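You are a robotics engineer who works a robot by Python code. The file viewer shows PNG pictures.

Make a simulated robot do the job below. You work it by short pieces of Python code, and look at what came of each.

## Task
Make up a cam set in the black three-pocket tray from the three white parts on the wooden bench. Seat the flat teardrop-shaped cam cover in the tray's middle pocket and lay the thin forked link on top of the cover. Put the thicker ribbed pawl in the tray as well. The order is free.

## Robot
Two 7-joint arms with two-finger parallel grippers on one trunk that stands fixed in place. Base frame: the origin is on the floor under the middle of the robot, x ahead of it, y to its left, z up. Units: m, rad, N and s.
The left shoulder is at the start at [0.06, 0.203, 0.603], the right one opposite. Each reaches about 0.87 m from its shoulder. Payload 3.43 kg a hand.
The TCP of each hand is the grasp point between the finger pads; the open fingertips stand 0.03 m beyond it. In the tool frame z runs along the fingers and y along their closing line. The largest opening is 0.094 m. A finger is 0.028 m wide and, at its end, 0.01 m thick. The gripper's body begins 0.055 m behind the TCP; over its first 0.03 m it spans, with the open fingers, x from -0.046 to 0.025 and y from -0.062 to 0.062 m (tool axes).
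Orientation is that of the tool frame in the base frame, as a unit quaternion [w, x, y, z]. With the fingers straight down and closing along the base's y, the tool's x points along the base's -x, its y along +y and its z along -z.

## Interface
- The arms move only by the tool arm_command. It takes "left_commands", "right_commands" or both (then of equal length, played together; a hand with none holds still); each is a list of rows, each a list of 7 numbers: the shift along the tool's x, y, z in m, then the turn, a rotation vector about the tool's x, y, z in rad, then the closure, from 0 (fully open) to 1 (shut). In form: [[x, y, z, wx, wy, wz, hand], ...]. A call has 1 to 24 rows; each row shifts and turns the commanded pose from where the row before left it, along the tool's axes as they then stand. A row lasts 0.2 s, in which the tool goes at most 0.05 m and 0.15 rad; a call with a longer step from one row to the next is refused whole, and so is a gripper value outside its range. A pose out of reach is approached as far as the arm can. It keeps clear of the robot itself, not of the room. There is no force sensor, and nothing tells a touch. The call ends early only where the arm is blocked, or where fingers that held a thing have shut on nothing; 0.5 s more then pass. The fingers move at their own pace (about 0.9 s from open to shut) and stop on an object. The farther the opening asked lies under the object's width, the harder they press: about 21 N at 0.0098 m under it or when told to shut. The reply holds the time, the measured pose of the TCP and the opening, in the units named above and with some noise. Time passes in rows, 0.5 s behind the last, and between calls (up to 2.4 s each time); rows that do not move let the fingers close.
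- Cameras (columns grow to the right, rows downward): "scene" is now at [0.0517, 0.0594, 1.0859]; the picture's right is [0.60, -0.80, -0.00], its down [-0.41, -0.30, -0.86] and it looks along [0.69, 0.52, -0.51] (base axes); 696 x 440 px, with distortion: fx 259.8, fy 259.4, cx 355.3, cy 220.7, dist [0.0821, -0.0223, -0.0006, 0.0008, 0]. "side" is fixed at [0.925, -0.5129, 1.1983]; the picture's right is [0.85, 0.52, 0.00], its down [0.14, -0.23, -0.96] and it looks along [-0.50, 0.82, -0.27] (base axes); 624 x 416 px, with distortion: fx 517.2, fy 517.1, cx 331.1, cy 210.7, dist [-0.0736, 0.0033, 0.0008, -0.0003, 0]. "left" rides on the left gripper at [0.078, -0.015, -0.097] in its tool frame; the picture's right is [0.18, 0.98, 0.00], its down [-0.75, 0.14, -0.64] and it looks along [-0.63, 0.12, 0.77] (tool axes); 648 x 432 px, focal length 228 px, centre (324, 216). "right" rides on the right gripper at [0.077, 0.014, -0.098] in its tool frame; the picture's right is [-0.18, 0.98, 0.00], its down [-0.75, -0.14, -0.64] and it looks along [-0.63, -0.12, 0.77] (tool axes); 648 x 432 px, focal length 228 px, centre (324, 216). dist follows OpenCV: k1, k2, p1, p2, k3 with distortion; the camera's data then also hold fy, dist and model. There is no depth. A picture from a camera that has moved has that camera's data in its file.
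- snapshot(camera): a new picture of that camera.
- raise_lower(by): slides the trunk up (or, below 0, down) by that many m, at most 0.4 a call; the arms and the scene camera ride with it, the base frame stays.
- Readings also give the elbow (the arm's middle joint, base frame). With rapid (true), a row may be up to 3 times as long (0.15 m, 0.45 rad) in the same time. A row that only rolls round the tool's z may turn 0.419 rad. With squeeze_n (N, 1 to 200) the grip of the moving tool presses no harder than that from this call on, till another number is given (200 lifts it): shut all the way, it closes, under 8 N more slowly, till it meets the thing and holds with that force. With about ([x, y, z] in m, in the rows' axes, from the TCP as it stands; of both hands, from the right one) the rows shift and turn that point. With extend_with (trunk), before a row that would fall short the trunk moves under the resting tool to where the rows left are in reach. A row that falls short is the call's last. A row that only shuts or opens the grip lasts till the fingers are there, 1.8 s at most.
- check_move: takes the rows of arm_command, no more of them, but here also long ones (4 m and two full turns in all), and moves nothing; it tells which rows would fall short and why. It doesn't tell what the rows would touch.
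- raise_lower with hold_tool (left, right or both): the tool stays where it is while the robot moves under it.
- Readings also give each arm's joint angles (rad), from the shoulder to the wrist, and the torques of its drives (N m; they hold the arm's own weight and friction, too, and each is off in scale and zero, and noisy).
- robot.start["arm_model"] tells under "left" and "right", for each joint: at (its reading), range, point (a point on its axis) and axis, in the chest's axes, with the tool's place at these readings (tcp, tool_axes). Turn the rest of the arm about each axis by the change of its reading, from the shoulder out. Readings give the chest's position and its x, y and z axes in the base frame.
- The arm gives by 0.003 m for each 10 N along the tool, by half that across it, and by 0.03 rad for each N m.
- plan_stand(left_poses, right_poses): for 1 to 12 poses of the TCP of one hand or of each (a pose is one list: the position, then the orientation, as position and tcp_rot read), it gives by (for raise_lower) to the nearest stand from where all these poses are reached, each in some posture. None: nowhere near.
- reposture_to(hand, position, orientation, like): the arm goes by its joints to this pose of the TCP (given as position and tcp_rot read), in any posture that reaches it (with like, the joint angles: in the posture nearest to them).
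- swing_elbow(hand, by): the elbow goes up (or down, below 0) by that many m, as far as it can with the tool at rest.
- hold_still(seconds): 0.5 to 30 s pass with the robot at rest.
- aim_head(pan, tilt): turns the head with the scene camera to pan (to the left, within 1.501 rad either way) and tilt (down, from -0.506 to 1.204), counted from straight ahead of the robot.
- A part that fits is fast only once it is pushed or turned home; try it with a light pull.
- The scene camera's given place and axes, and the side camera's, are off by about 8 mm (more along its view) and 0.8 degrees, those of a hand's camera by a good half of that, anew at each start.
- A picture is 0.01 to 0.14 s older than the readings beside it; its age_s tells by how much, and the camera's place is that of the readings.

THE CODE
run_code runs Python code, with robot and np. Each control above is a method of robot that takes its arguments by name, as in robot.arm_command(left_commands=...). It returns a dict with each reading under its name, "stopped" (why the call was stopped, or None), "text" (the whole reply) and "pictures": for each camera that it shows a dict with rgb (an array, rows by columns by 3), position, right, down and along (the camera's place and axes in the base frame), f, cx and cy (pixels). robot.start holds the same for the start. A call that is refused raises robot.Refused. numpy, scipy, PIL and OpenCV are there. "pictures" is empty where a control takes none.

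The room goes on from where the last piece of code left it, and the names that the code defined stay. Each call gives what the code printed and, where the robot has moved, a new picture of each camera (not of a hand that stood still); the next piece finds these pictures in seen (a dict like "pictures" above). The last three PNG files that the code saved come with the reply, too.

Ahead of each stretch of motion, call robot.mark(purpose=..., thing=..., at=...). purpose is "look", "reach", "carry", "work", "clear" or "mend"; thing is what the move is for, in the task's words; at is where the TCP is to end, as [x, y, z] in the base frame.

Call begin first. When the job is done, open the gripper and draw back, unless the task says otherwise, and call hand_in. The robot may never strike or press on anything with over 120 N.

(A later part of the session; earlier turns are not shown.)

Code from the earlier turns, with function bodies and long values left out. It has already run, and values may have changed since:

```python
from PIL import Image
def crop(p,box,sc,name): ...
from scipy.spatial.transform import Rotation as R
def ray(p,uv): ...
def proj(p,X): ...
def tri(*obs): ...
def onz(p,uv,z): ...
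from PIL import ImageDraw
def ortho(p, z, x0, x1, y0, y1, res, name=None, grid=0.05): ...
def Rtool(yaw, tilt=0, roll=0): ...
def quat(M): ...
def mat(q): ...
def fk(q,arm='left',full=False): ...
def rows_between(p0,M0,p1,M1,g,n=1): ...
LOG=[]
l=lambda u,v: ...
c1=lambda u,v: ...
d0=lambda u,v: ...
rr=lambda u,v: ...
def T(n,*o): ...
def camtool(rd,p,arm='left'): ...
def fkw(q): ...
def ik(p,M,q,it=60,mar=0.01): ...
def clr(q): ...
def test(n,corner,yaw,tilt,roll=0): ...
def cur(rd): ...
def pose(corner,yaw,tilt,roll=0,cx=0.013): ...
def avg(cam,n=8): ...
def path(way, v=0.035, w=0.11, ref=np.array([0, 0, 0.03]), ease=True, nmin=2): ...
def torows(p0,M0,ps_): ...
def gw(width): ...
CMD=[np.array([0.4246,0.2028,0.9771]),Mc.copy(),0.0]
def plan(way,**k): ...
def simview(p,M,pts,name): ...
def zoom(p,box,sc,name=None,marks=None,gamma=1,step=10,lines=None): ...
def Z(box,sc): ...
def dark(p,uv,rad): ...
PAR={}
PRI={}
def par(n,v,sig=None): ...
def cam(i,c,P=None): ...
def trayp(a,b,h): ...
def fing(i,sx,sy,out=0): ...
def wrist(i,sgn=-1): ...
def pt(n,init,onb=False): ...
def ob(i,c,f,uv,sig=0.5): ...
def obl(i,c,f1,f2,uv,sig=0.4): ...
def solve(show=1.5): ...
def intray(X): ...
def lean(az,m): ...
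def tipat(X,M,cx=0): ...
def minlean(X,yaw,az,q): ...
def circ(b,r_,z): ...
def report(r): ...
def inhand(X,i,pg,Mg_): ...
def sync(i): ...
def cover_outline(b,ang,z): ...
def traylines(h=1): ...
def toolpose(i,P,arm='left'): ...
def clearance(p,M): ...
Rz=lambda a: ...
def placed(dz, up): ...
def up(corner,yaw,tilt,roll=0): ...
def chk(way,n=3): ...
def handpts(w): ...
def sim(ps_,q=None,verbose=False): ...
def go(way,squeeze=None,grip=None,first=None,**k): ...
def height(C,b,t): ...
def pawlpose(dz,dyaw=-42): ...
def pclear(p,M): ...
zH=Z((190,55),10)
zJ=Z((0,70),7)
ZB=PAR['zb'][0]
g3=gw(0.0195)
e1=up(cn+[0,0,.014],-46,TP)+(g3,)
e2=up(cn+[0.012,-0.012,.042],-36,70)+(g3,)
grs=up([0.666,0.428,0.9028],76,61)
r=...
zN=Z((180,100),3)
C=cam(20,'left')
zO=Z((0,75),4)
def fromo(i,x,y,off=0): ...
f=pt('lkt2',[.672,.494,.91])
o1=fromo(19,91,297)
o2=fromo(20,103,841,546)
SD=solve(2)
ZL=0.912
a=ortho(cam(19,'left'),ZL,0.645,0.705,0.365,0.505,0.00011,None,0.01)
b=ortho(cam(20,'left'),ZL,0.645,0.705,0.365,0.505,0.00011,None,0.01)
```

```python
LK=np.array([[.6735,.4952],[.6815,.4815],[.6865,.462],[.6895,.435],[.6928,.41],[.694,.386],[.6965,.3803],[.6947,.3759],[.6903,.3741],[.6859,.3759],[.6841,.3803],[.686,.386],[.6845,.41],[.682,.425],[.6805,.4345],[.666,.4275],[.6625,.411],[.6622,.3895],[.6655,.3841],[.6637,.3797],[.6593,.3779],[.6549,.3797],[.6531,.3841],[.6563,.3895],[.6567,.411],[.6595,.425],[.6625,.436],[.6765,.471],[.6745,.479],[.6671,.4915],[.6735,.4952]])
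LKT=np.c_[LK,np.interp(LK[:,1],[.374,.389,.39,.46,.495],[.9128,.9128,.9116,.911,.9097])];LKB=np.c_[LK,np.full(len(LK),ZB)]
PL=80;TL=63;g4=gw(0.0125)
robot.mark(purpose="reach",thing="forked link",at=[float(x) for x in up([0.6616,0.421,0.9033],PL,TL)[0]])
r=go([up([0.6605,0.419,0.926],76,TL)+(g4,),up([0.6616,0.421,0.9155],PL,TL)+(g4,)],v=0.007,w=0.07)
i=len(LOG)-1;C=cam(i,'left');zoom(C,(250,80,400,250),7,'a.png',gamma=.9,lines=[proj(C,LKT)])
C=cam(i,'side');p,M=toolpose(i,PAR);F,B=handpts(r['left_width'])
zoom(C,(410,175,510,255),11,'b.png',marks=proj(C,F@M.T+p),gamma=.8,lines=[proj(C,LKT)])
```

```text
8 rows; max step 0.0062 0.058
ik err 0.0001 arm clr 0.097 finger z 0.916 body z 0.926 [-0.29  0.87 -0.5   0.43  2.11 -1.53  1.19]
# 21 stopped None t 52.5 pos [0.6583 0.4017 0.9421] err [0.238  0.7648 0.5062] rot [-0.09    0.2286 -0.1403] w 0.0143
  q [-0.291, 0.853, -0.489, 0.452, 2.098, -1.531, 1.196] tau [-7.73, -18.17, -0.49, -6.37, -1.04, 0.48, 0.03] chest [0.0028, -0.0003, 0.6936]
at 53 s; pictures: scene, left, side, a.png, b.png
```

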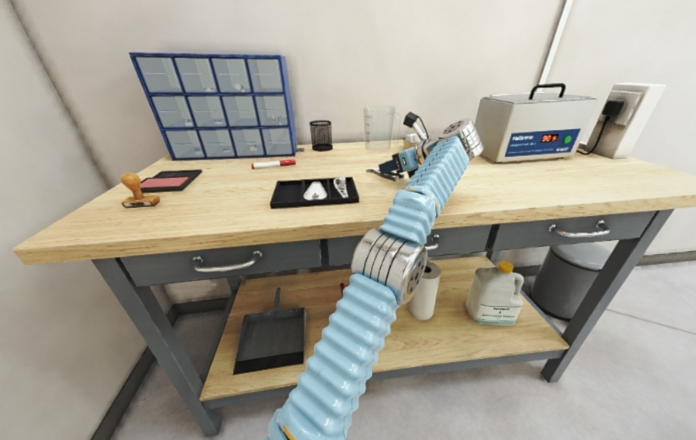

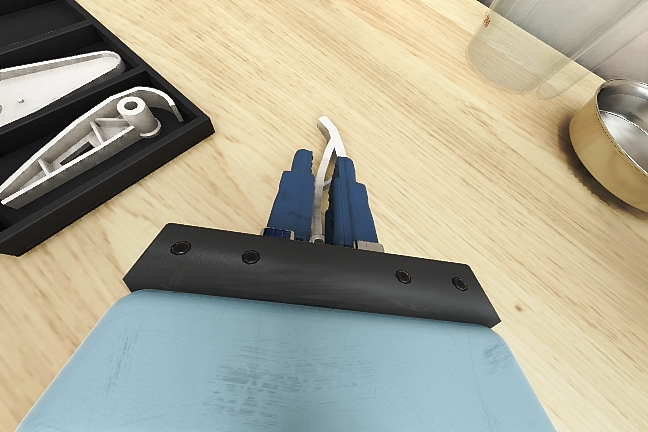

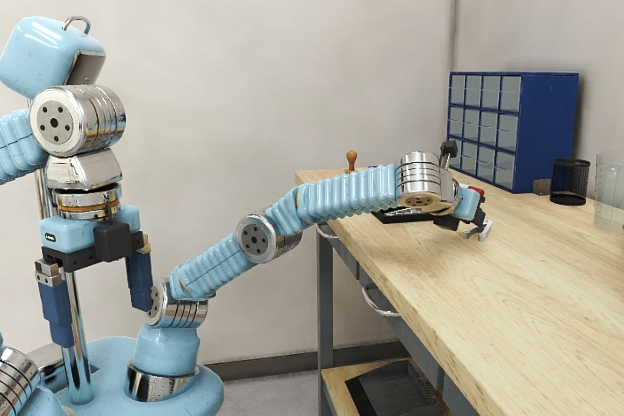

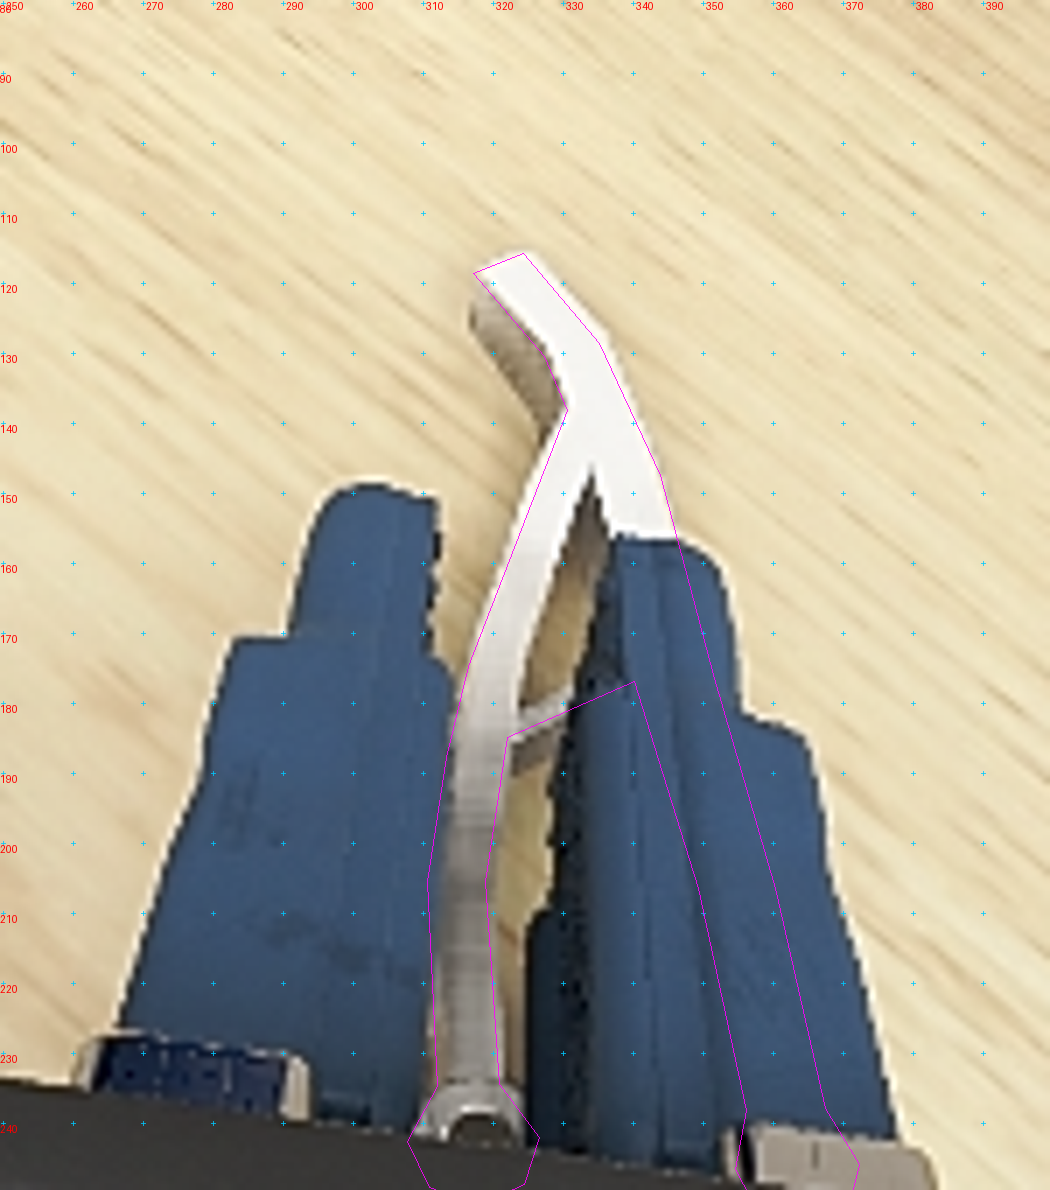

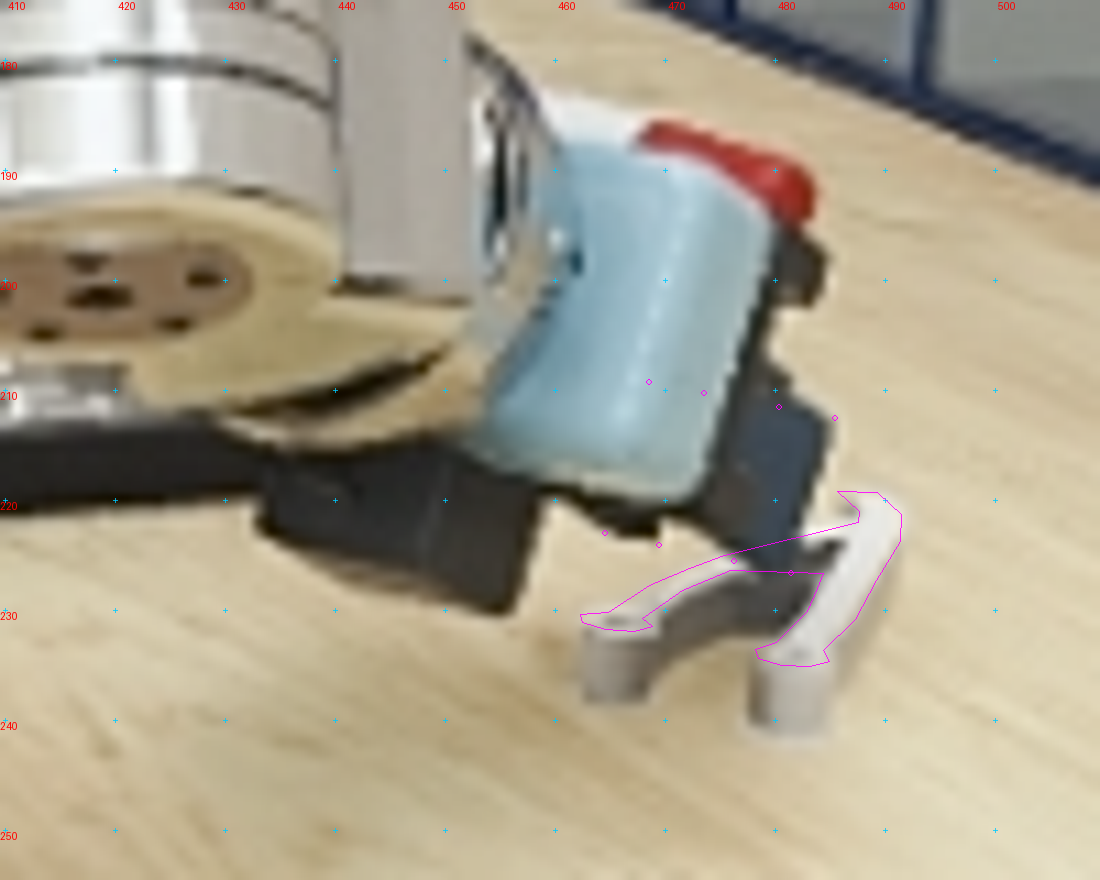

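```python
CMD[0]=toolpose(21,PAR)[0]
r=go([up([0.6616,0.4218,0.9034],PL,TL)+(g4,)],v=0.004,grip=1.0,squeeze=8)
i=len(LOG)-1;C=cam(i,'left');zoom(C,(250,80,400,250),7,'a.png',gamma=.9,lines=[proj(C,LKT)])
C=cam(i,'side');p,M=toolpose(i,PAR);F,B=handpts(r['left_width'])
zoom(C,(410,175,510,255),11,'b.png',gamma=.8,lines=[proj(C,LKT)])
```

```text
5 rows; max step 0.0033 0.0
ik err 0.0001 arm clr 0.097 finger z 0.903 body z 0.913 [-0.31  0.82 -0.5   0.56  2.09 -1.5   1.27]
# 22 stopped None t 54.7 pos [0.6584 0.4017 0.9311] err [ 0.338  -0.0352  1.6062] rot [-0.0442  0.2672 -0.2153] w 0.0064
  q [-0.314, 0.817, -0.494, 0.569, 2.082, -1.494, 1.262] tau [-7.0, -17.12, -0.33, -5.96, -0.85, 0.19, -0.01] chest [0.0027, -0.0004, 0.6936]
at 55 s; pictures: scene, left, side, a.png, b.png
```

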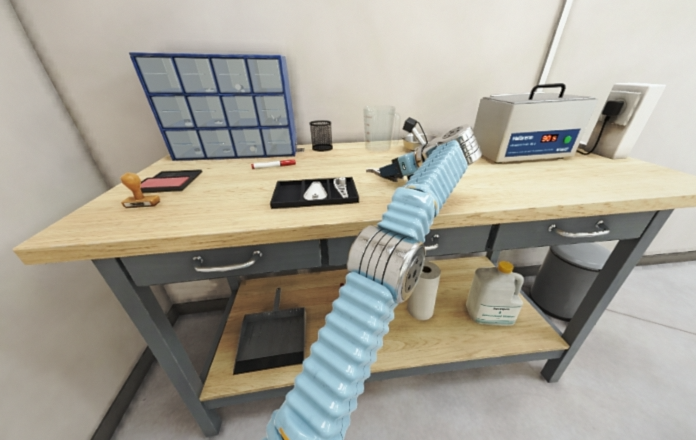

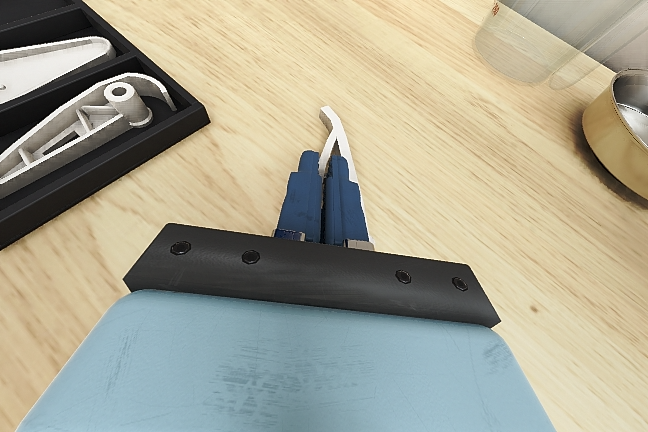

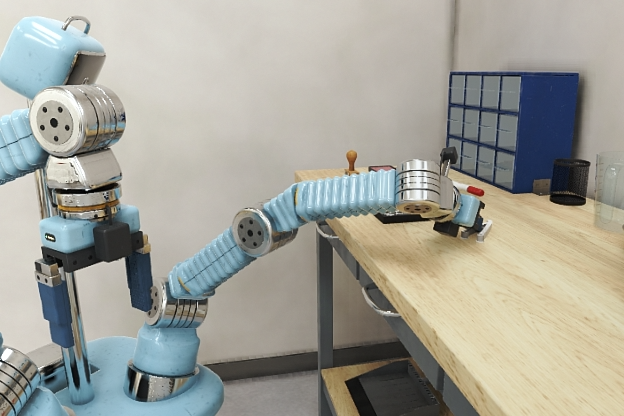

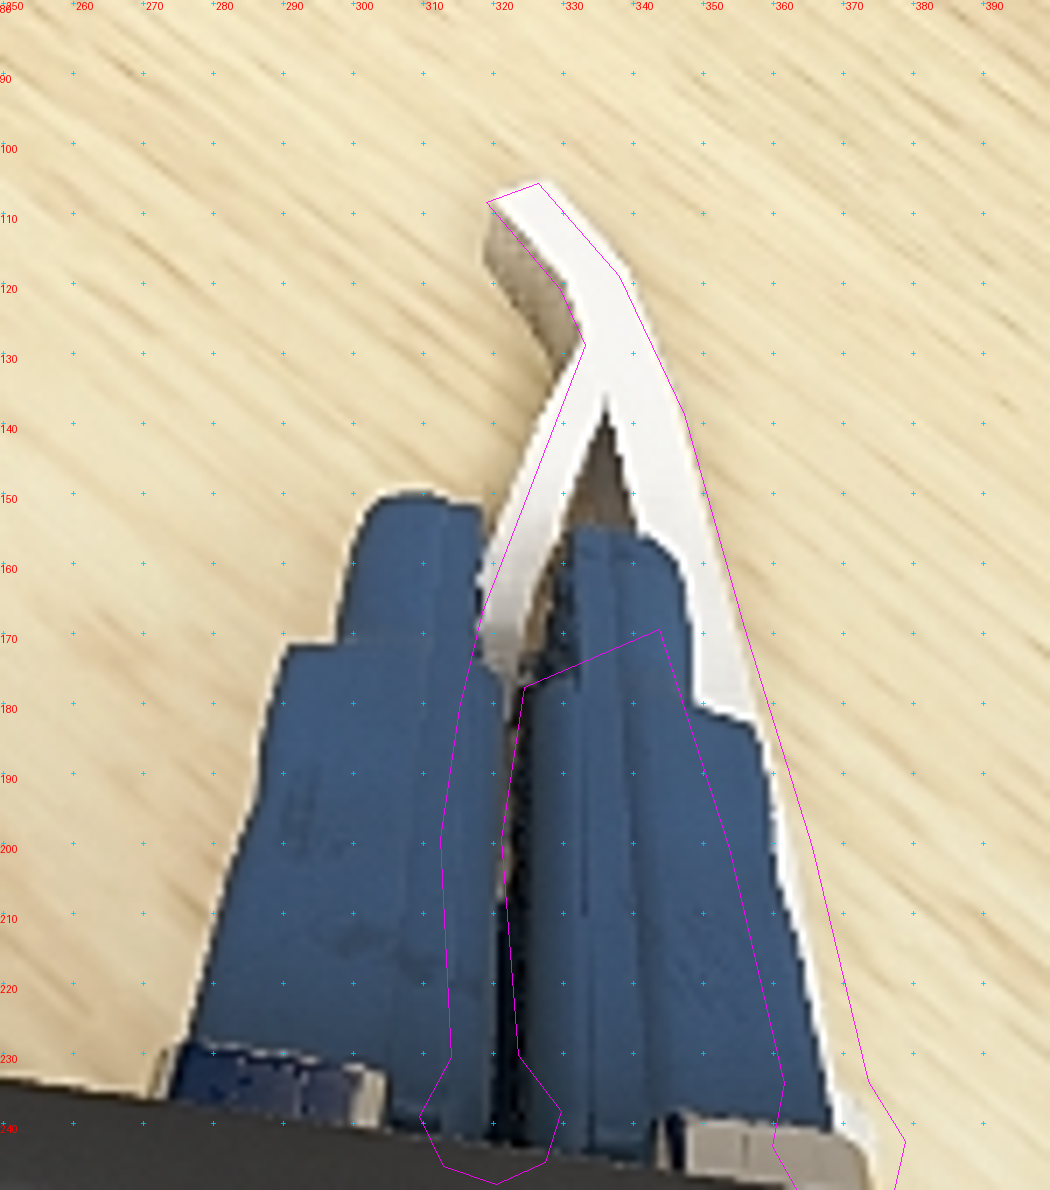

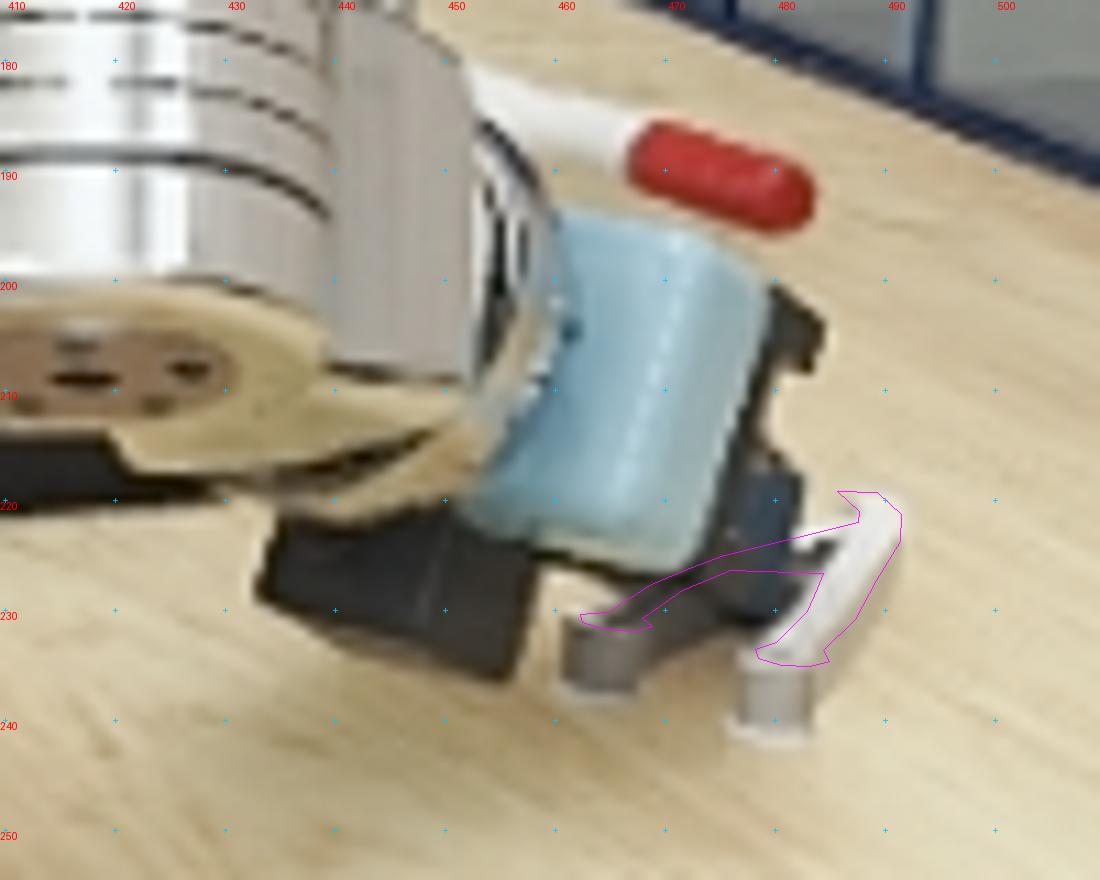

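```python
piv=np.array([0.677,0.482,0]);Q=Rz(np.radians(-1.55))
LKT2=(LKT-piv)@Q.T+piv+[0,0.0003,0];LKB2=(LKB-piv)@Q.T+piv+[0,0.0003,0]
pgl,Mgl=toolpose(22,PAR)
C=cam(22,'left');a=zoom(C,(290,95,390,250),6,None,gamma=.9,lines=[proj(C,LKT2)])
C=cam(22,'side');b=zoom(C,(450,200,496,262),15,None,gamma=.8,lines=[proj(C,LKT2)])
Image.fromarray(np.hstack([np.array(a),np.array(b)])).save('a.png')
tc=np.r_[PAR['tray'][:2],0];ta=PAR['tray'][2];ua=np.array([np.cos(ta),np.sin(ta),0]);ub=np.array([-ua[1],ua[0],0])
C12=cam(12,'left');cb=onz(C12,Z((60,0),2)(590,56),ZB+0.0143);ctp=onz(C12,Z((60,0),2)(520,325),ZB+0.009);print(intray(cb),intray(ctp),intray(onz(cam(20,'left'),zO(365,235),ZB+.009)))
ac=np.arctan2(*(ctp-cb)[1::-1])
def linkpose(dz,al=86.5,db=-0.0008,da=0):
    Q=Rz(ta-np.radians(al));X=(LKB2-pgl)@Q.T;a=X@ua
    gap=((np.array([0.6738,0.402,0])-piv)@Rz(np.radians(-1.55)).T+piv-pgl)@Q.T
    p=tc+(da-(a.min()+a.max())/2)*ua+(intray(cb)[1]+db-gap@ub)*ub;p[2]=pgl[2]+0.009+dz
    return p,Q@Mgl
def drawplan(p,M,name,w=0.011):
    im=Image.new('RGB',(1120,640),'white');dr=ImageDraw.Draw(im);f=lambda X:[(560+intray(x)[0]*8000,320-intray(x)[1]*8000) for x in X]
    dr.line(f(traylines()[3]),fill='black',width=2);o=cover_outline(cb,ac,0);dr.line(f(o),fill='green',width=2);dr.line(f(circ(cb,.0075,0)),fill='green',width=2)
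    dr.line(f(circ(cb,.0255,0)),fill='lightgreen');dr.line(f(circ(cb+0.0795*np.array([np.cos(ac),np.sin(ac),0]),.0087,0)),fill='lightgreen')
    Lk=(LKB2-pgl)@Mgl@M.T+p;dr.line(f(Lk),fill='red',width=2)
    for sy in(1,-1):dr.line(f([p+M@np.array([x,sy*(w/2+y),z]) for x,y,z in((-.011,0,.03),(-.011,.0105,.03),(-.014,.0105,.023),(-.014,0,.023),(-.011,0,.03))]),fill='blue',width=2)
    im.save(name);o=np.array([intray(x) for x in Lk]);print('link',o.min(0),o.max(0),'corner',intray(p+M@[-.014,0,.03]))
drawplan(*linkpose(0),'b.png')
```

```text
[-0.0317  0.0003  0.0143] [ 0.0592 -0.0006  0.009 ] [ 0.0597 -0.0025  0.009 ]
link [-0.0602 -0.0239  0.009 ] [0.0602 0.0196 0.009 ] corner [-0.0138  0.0107  0.0127]
at 55 s; pictures: a.png, b.png
```

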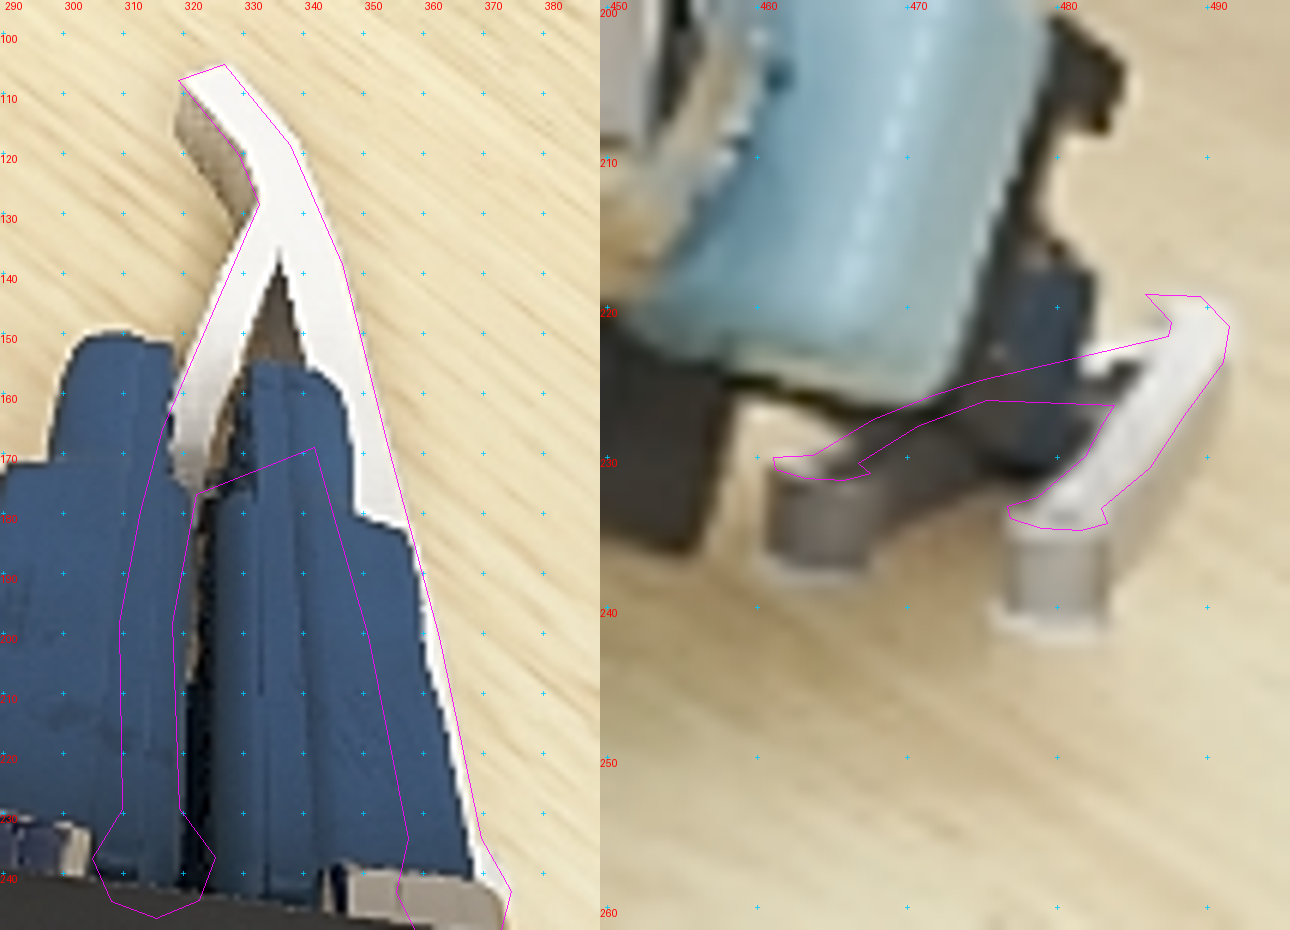

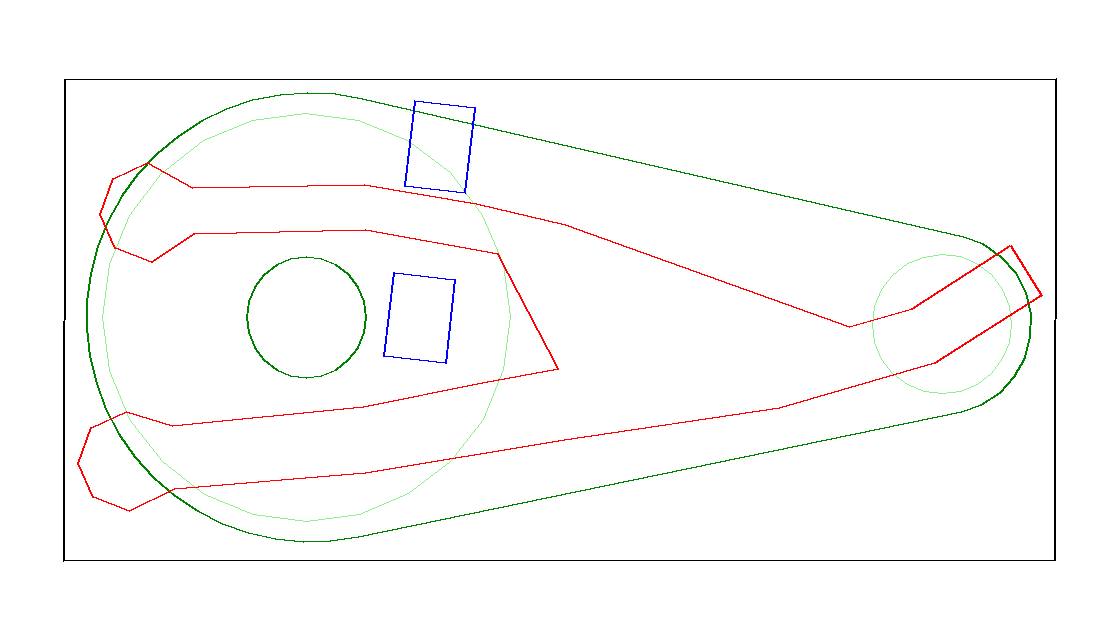

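```python
AL=84;DB=-0.001
robot.mark(purpose="carry",thing="forked link",at=[float(x) for x in linkpose(0,AL,DB)[0]])
way=[up([0.657,0.423,0.922],77,TL)+(1.0,),up([0.60,0.44,0.945],65,TL)+(1.0,),up([0.495,0.48,0.944],47,TL)+(1.0,),linkpose(0.012,AL,DB)+(1.0,)]
r=go(way,v=0.015,w=0.07)
i=len(LOG)-1;C=cam(i,'left');zoom(C,(170,60,500,260),4,'a.png',gamma=.6,lines=[proj(C,inhand(LKT2,i,pgl,Mgl))]+[proj(C,x) for x in traylines()[1:]])
C=cam(i,'side');zoom(C,(345,165,455,230),11,'b.png',gamma=.7,lines=[proj(C,inhand(LKT2,i,pgl,Mgl))])
drawplan(*toolpose(i,PAR),'c.png')
```

```text
18 rows; max step 0.0186 0.05
ik err 0.0001 arm clr 0.105 finger z 0.913 body z 0.923 [-0.61 -0.41 -0.48  1.86  1.71 -0.99  1.05]
# 23 stopped None t 59.1 pos [0.4305 0.4901 0.9509] err [-0.8388  0.2849 -0.238 ] rot [-0.1178  0.1728  0.0522] w 0.0063
  q [-0.607, -0.415, -0.483, 1.864, 1.712, -0.993, 1.045] tau [-1.49, 3.17, 5.84, -6.64, -0.79, 0.55, -0.01] chest [0.0014, 0.0001, 0.6947]
link [-0.0608 -0.0247  0.0206] [0.0586 0.0189 0.0211] corner [-0.0157  0.0116  0.0245]
at 59 s; pictures: scene, left, side, a.png, b.png, c.png
```

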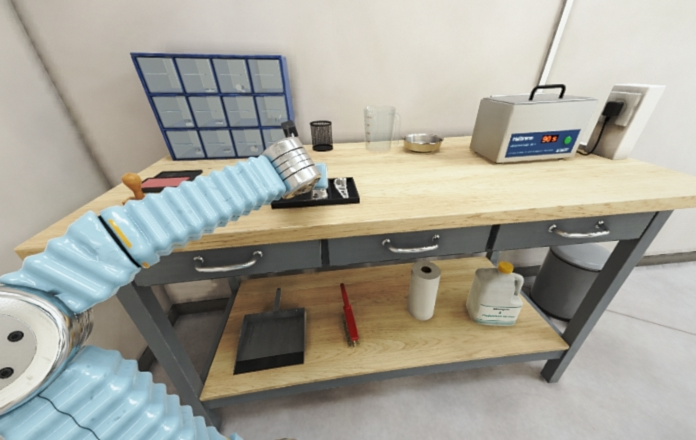

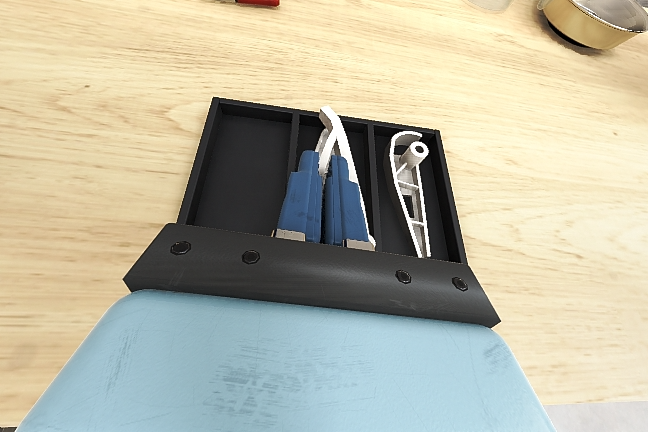

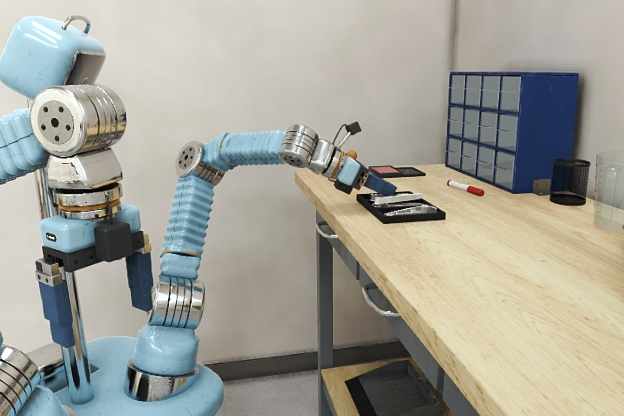

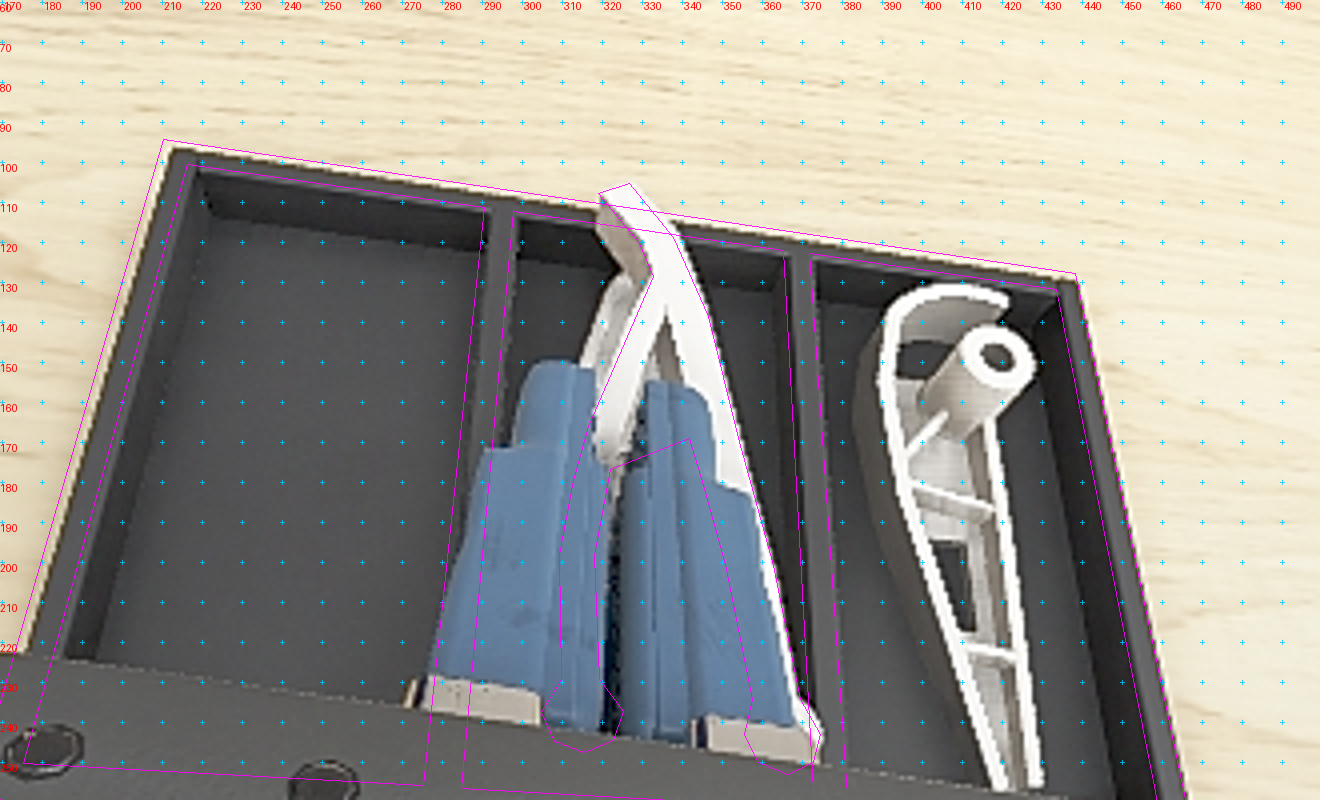

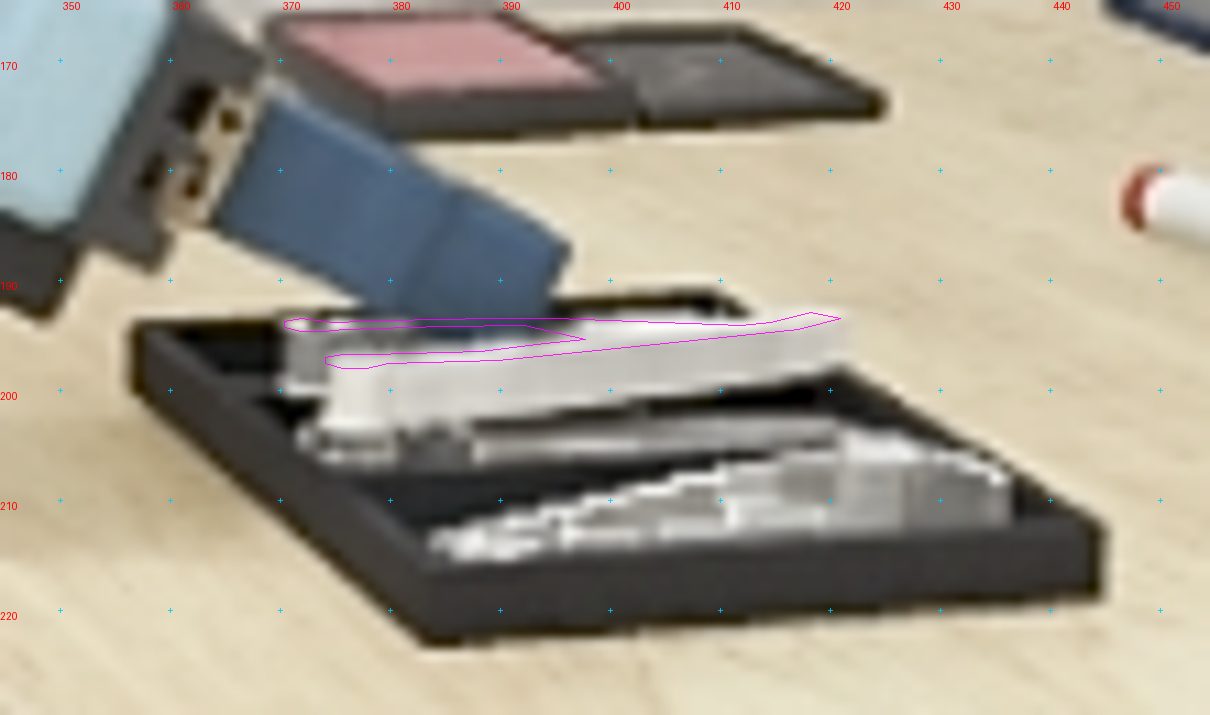

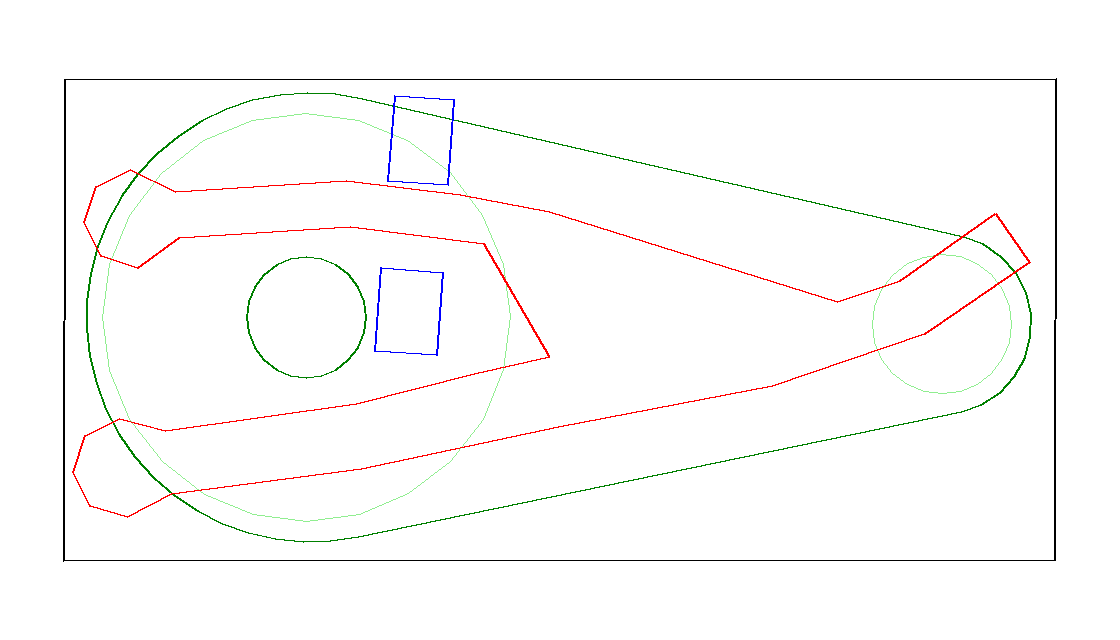

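```python
C=cam(23,'left');zoom(C,(170,85,475,270),4,'a.png',gamma=.55,step=0)
C=cam(22,'left');zoom(C,(0,0,240,255),4,'b.png',gamma=.55,step=0,lines=[proj(C,x) for x in traylines()[:2]])
C=cam(23,'side');zoom(C,(360,180,430,215),18,'c.png',gamma=.7,step=5)
```

```text
at 59 s; pictures: a.png, b.png, c.png
```

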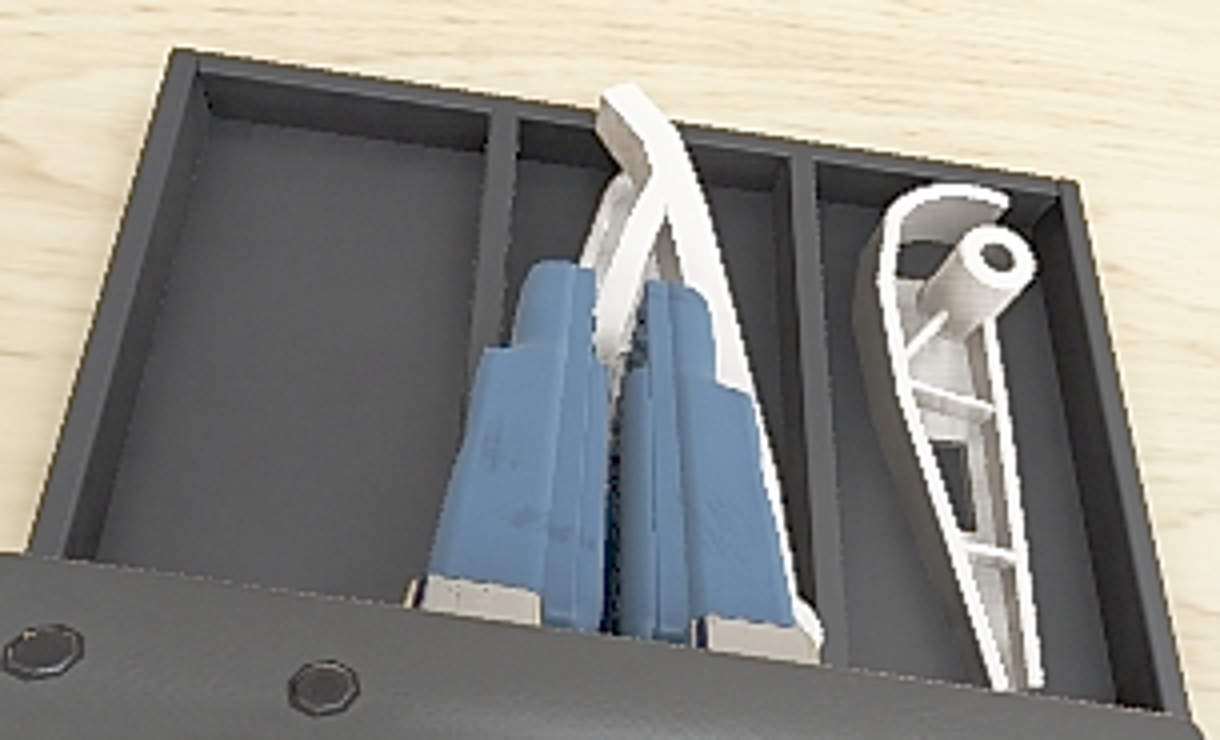

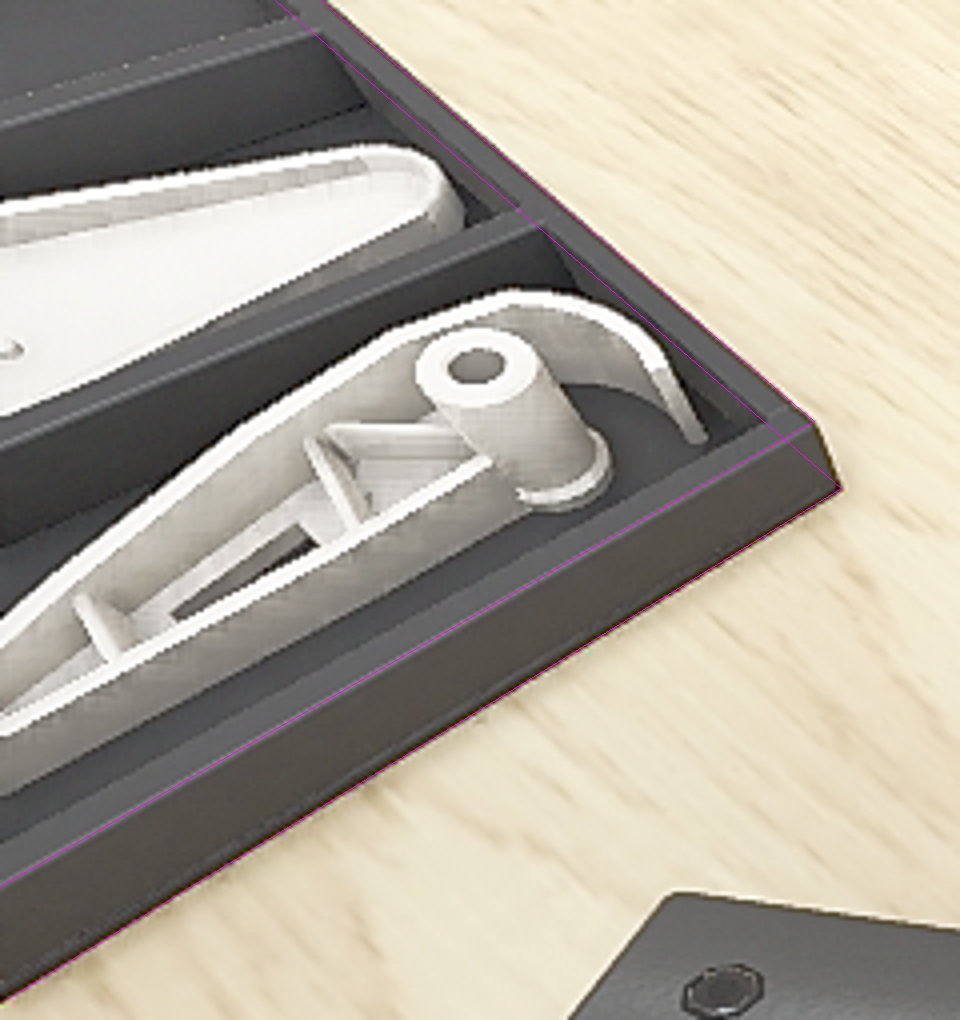

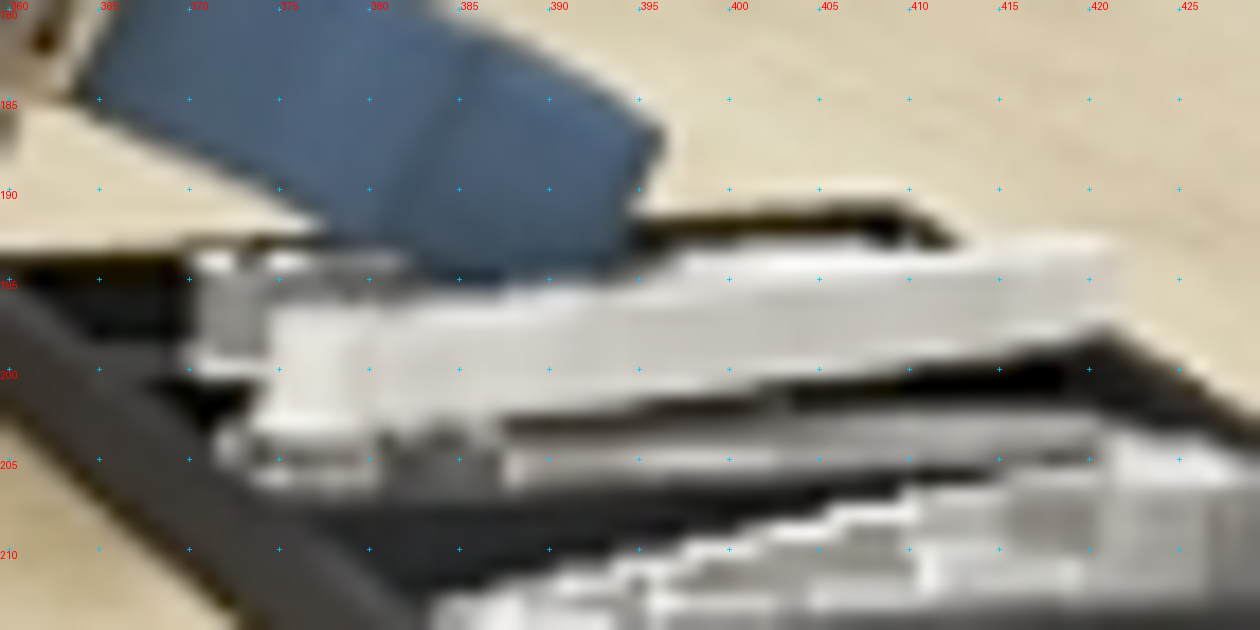

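```python
zP=Z((170,85),4);zQ=Z((0,0),4);zR=Z((360,180),18)
ob(23,'left',trayp(1,1,1),zP(173,46),.4);ob(23,'left',trayp(1,-1,1),zP(1078,182),.4)
obl(23,'left',trayp(-1,1,1),trayp(1,1,1),zP(27,551));obl(23,'left',trayp(-1,-1,1),trayp(1,-1,1),zP(1190,714))
ob(22,'left',trayp(1,-1,1),zQ(817,422),.4);ob(22,'left',trayp(1,-1,0),zQ(843,489),.4);obl(22,'left',trayp(-1,-1,0),trayp(1,-1,0),zQ(3,1002));obl(22,'left',trayp(1,-1,1),trayp(1,1,1),zQ(328,2))
f=pt('pboss2',[.535,.48,.925]);ob(23,'left',f,zP(996,256),.3);ob(22,'left',f,zQ(475,367),.3);ob(20,'left',f,zO(540,412),.3)
ob(23,'side',fing(23,1,1,.006),zR(668,133),.7)
PRI['n23']=(np.zeros(6),np.array([.001]*3+[.003]*3))
SD=solve(2)
for k in ('c_left','zb','tray','n22','n23','pboss2'):print(k,PAR[k],SD[k])
ZB=PAR['zb'][0];tc=np.r_[PAR['tray'][:2],0];ta=PAR['tray'][2];ua=np.array([np.cos(ta),np.sin(ta),0]);ub=np.array([-ua[1],ua[0],0])
print(intray(PAR['pboss2']))
p23,M23=toolpose(23,PAR);drawplan(p23,M23,'c.png')
C=cam(23,'left');print('far wall',intray(onz(C,zP(517,116),ZB+PAR['tray'][5])),intray(onz(C,zP(792,156),ZB+PAR['tray'][5])))
print('tail seen',intray(onz(C,zP(634,82),inhand(LKT2[:1],23,pgl,Mgl)[0,2])),intray(inhand(LKT2[:1],23,pgl,Mgl)[0]))
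C20=cam(20,'left');print('near wall',intray(onz(C20,zO(3,874),ZB+PAR['tray'][5])),intray(onz(C20,zO(288,991),ZB+PAR['tray'][5])))
print(p23-CMD[0],np.degrees(R.from_matrix(M23@CMD[1].T).as_rotvec()))
zoom(C,(170,85,475,270),4,'a.png',gamma=.6,step=0,lines=[proj(C,inhand(LKT2,23,pgl,Mgl))]+[proj(C,x) for x in traylines()[1:]])
C=cam(23,'side');zoom(C,(350,180,450,225),13,'b.png',gamma=.7,step=0,lines=[proj(C,inhand(x,23,pgl,Mgl)) for x in (LKT2,LKB2)]+[proj(C,traylines()[1])])
```

```text
cost 54.937558940938885 452
c_left [ 0.0031  0.0069 -0.0024 -0.0072 -0.0051 -0.0098] [0.0002 0.0002 0.0004 0.0013 0.0012 0.001 ]
zb [0.9003] [0.0003]
tray [0.4651 0.5054 0.7831 0.0678 0.1018 0.0153] [0.0002 0.0002 0.0012 0.0001 0.0002 0.0002]
n22 [-0.0001  0.0001 -0.     -0.0002 -0.0002  0.0007] [0.0003 0.0003 0.0003 0.0014 0.0014 0.0013]
n23 [-0.0005  0.001   0.001   0.0011 -0.001   0.0011] [0.0004 0.0004 0.0004 0.0023 0.0025 0.0019]
pboss2 [0.5394 0.4788 0.9243] [0.0003 0.0003 0.0004]
[ 0.0339 -0.0712  0.024 ]
link [-0.0604 -0.0235  0.0218] [0.059 0.02  0.022] corner [-0.0154  0.0128  0.0256]
far wall [0.0624 0.0305 0.0153] [ 0.0623 -0.031   0.0153]
tail seen [0.0595 0.0077 0.0311] [0.059  0.0086 0.0311]
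near wall [-0.0619 -0.0494  0.0153] [-0.0621 -0.096   0.0153]
[-0.0014  0.0005  0.0009] [-0.0556  0.1164  0.1127]
at 59 s; pictures: c.png, a.png, b.png
```

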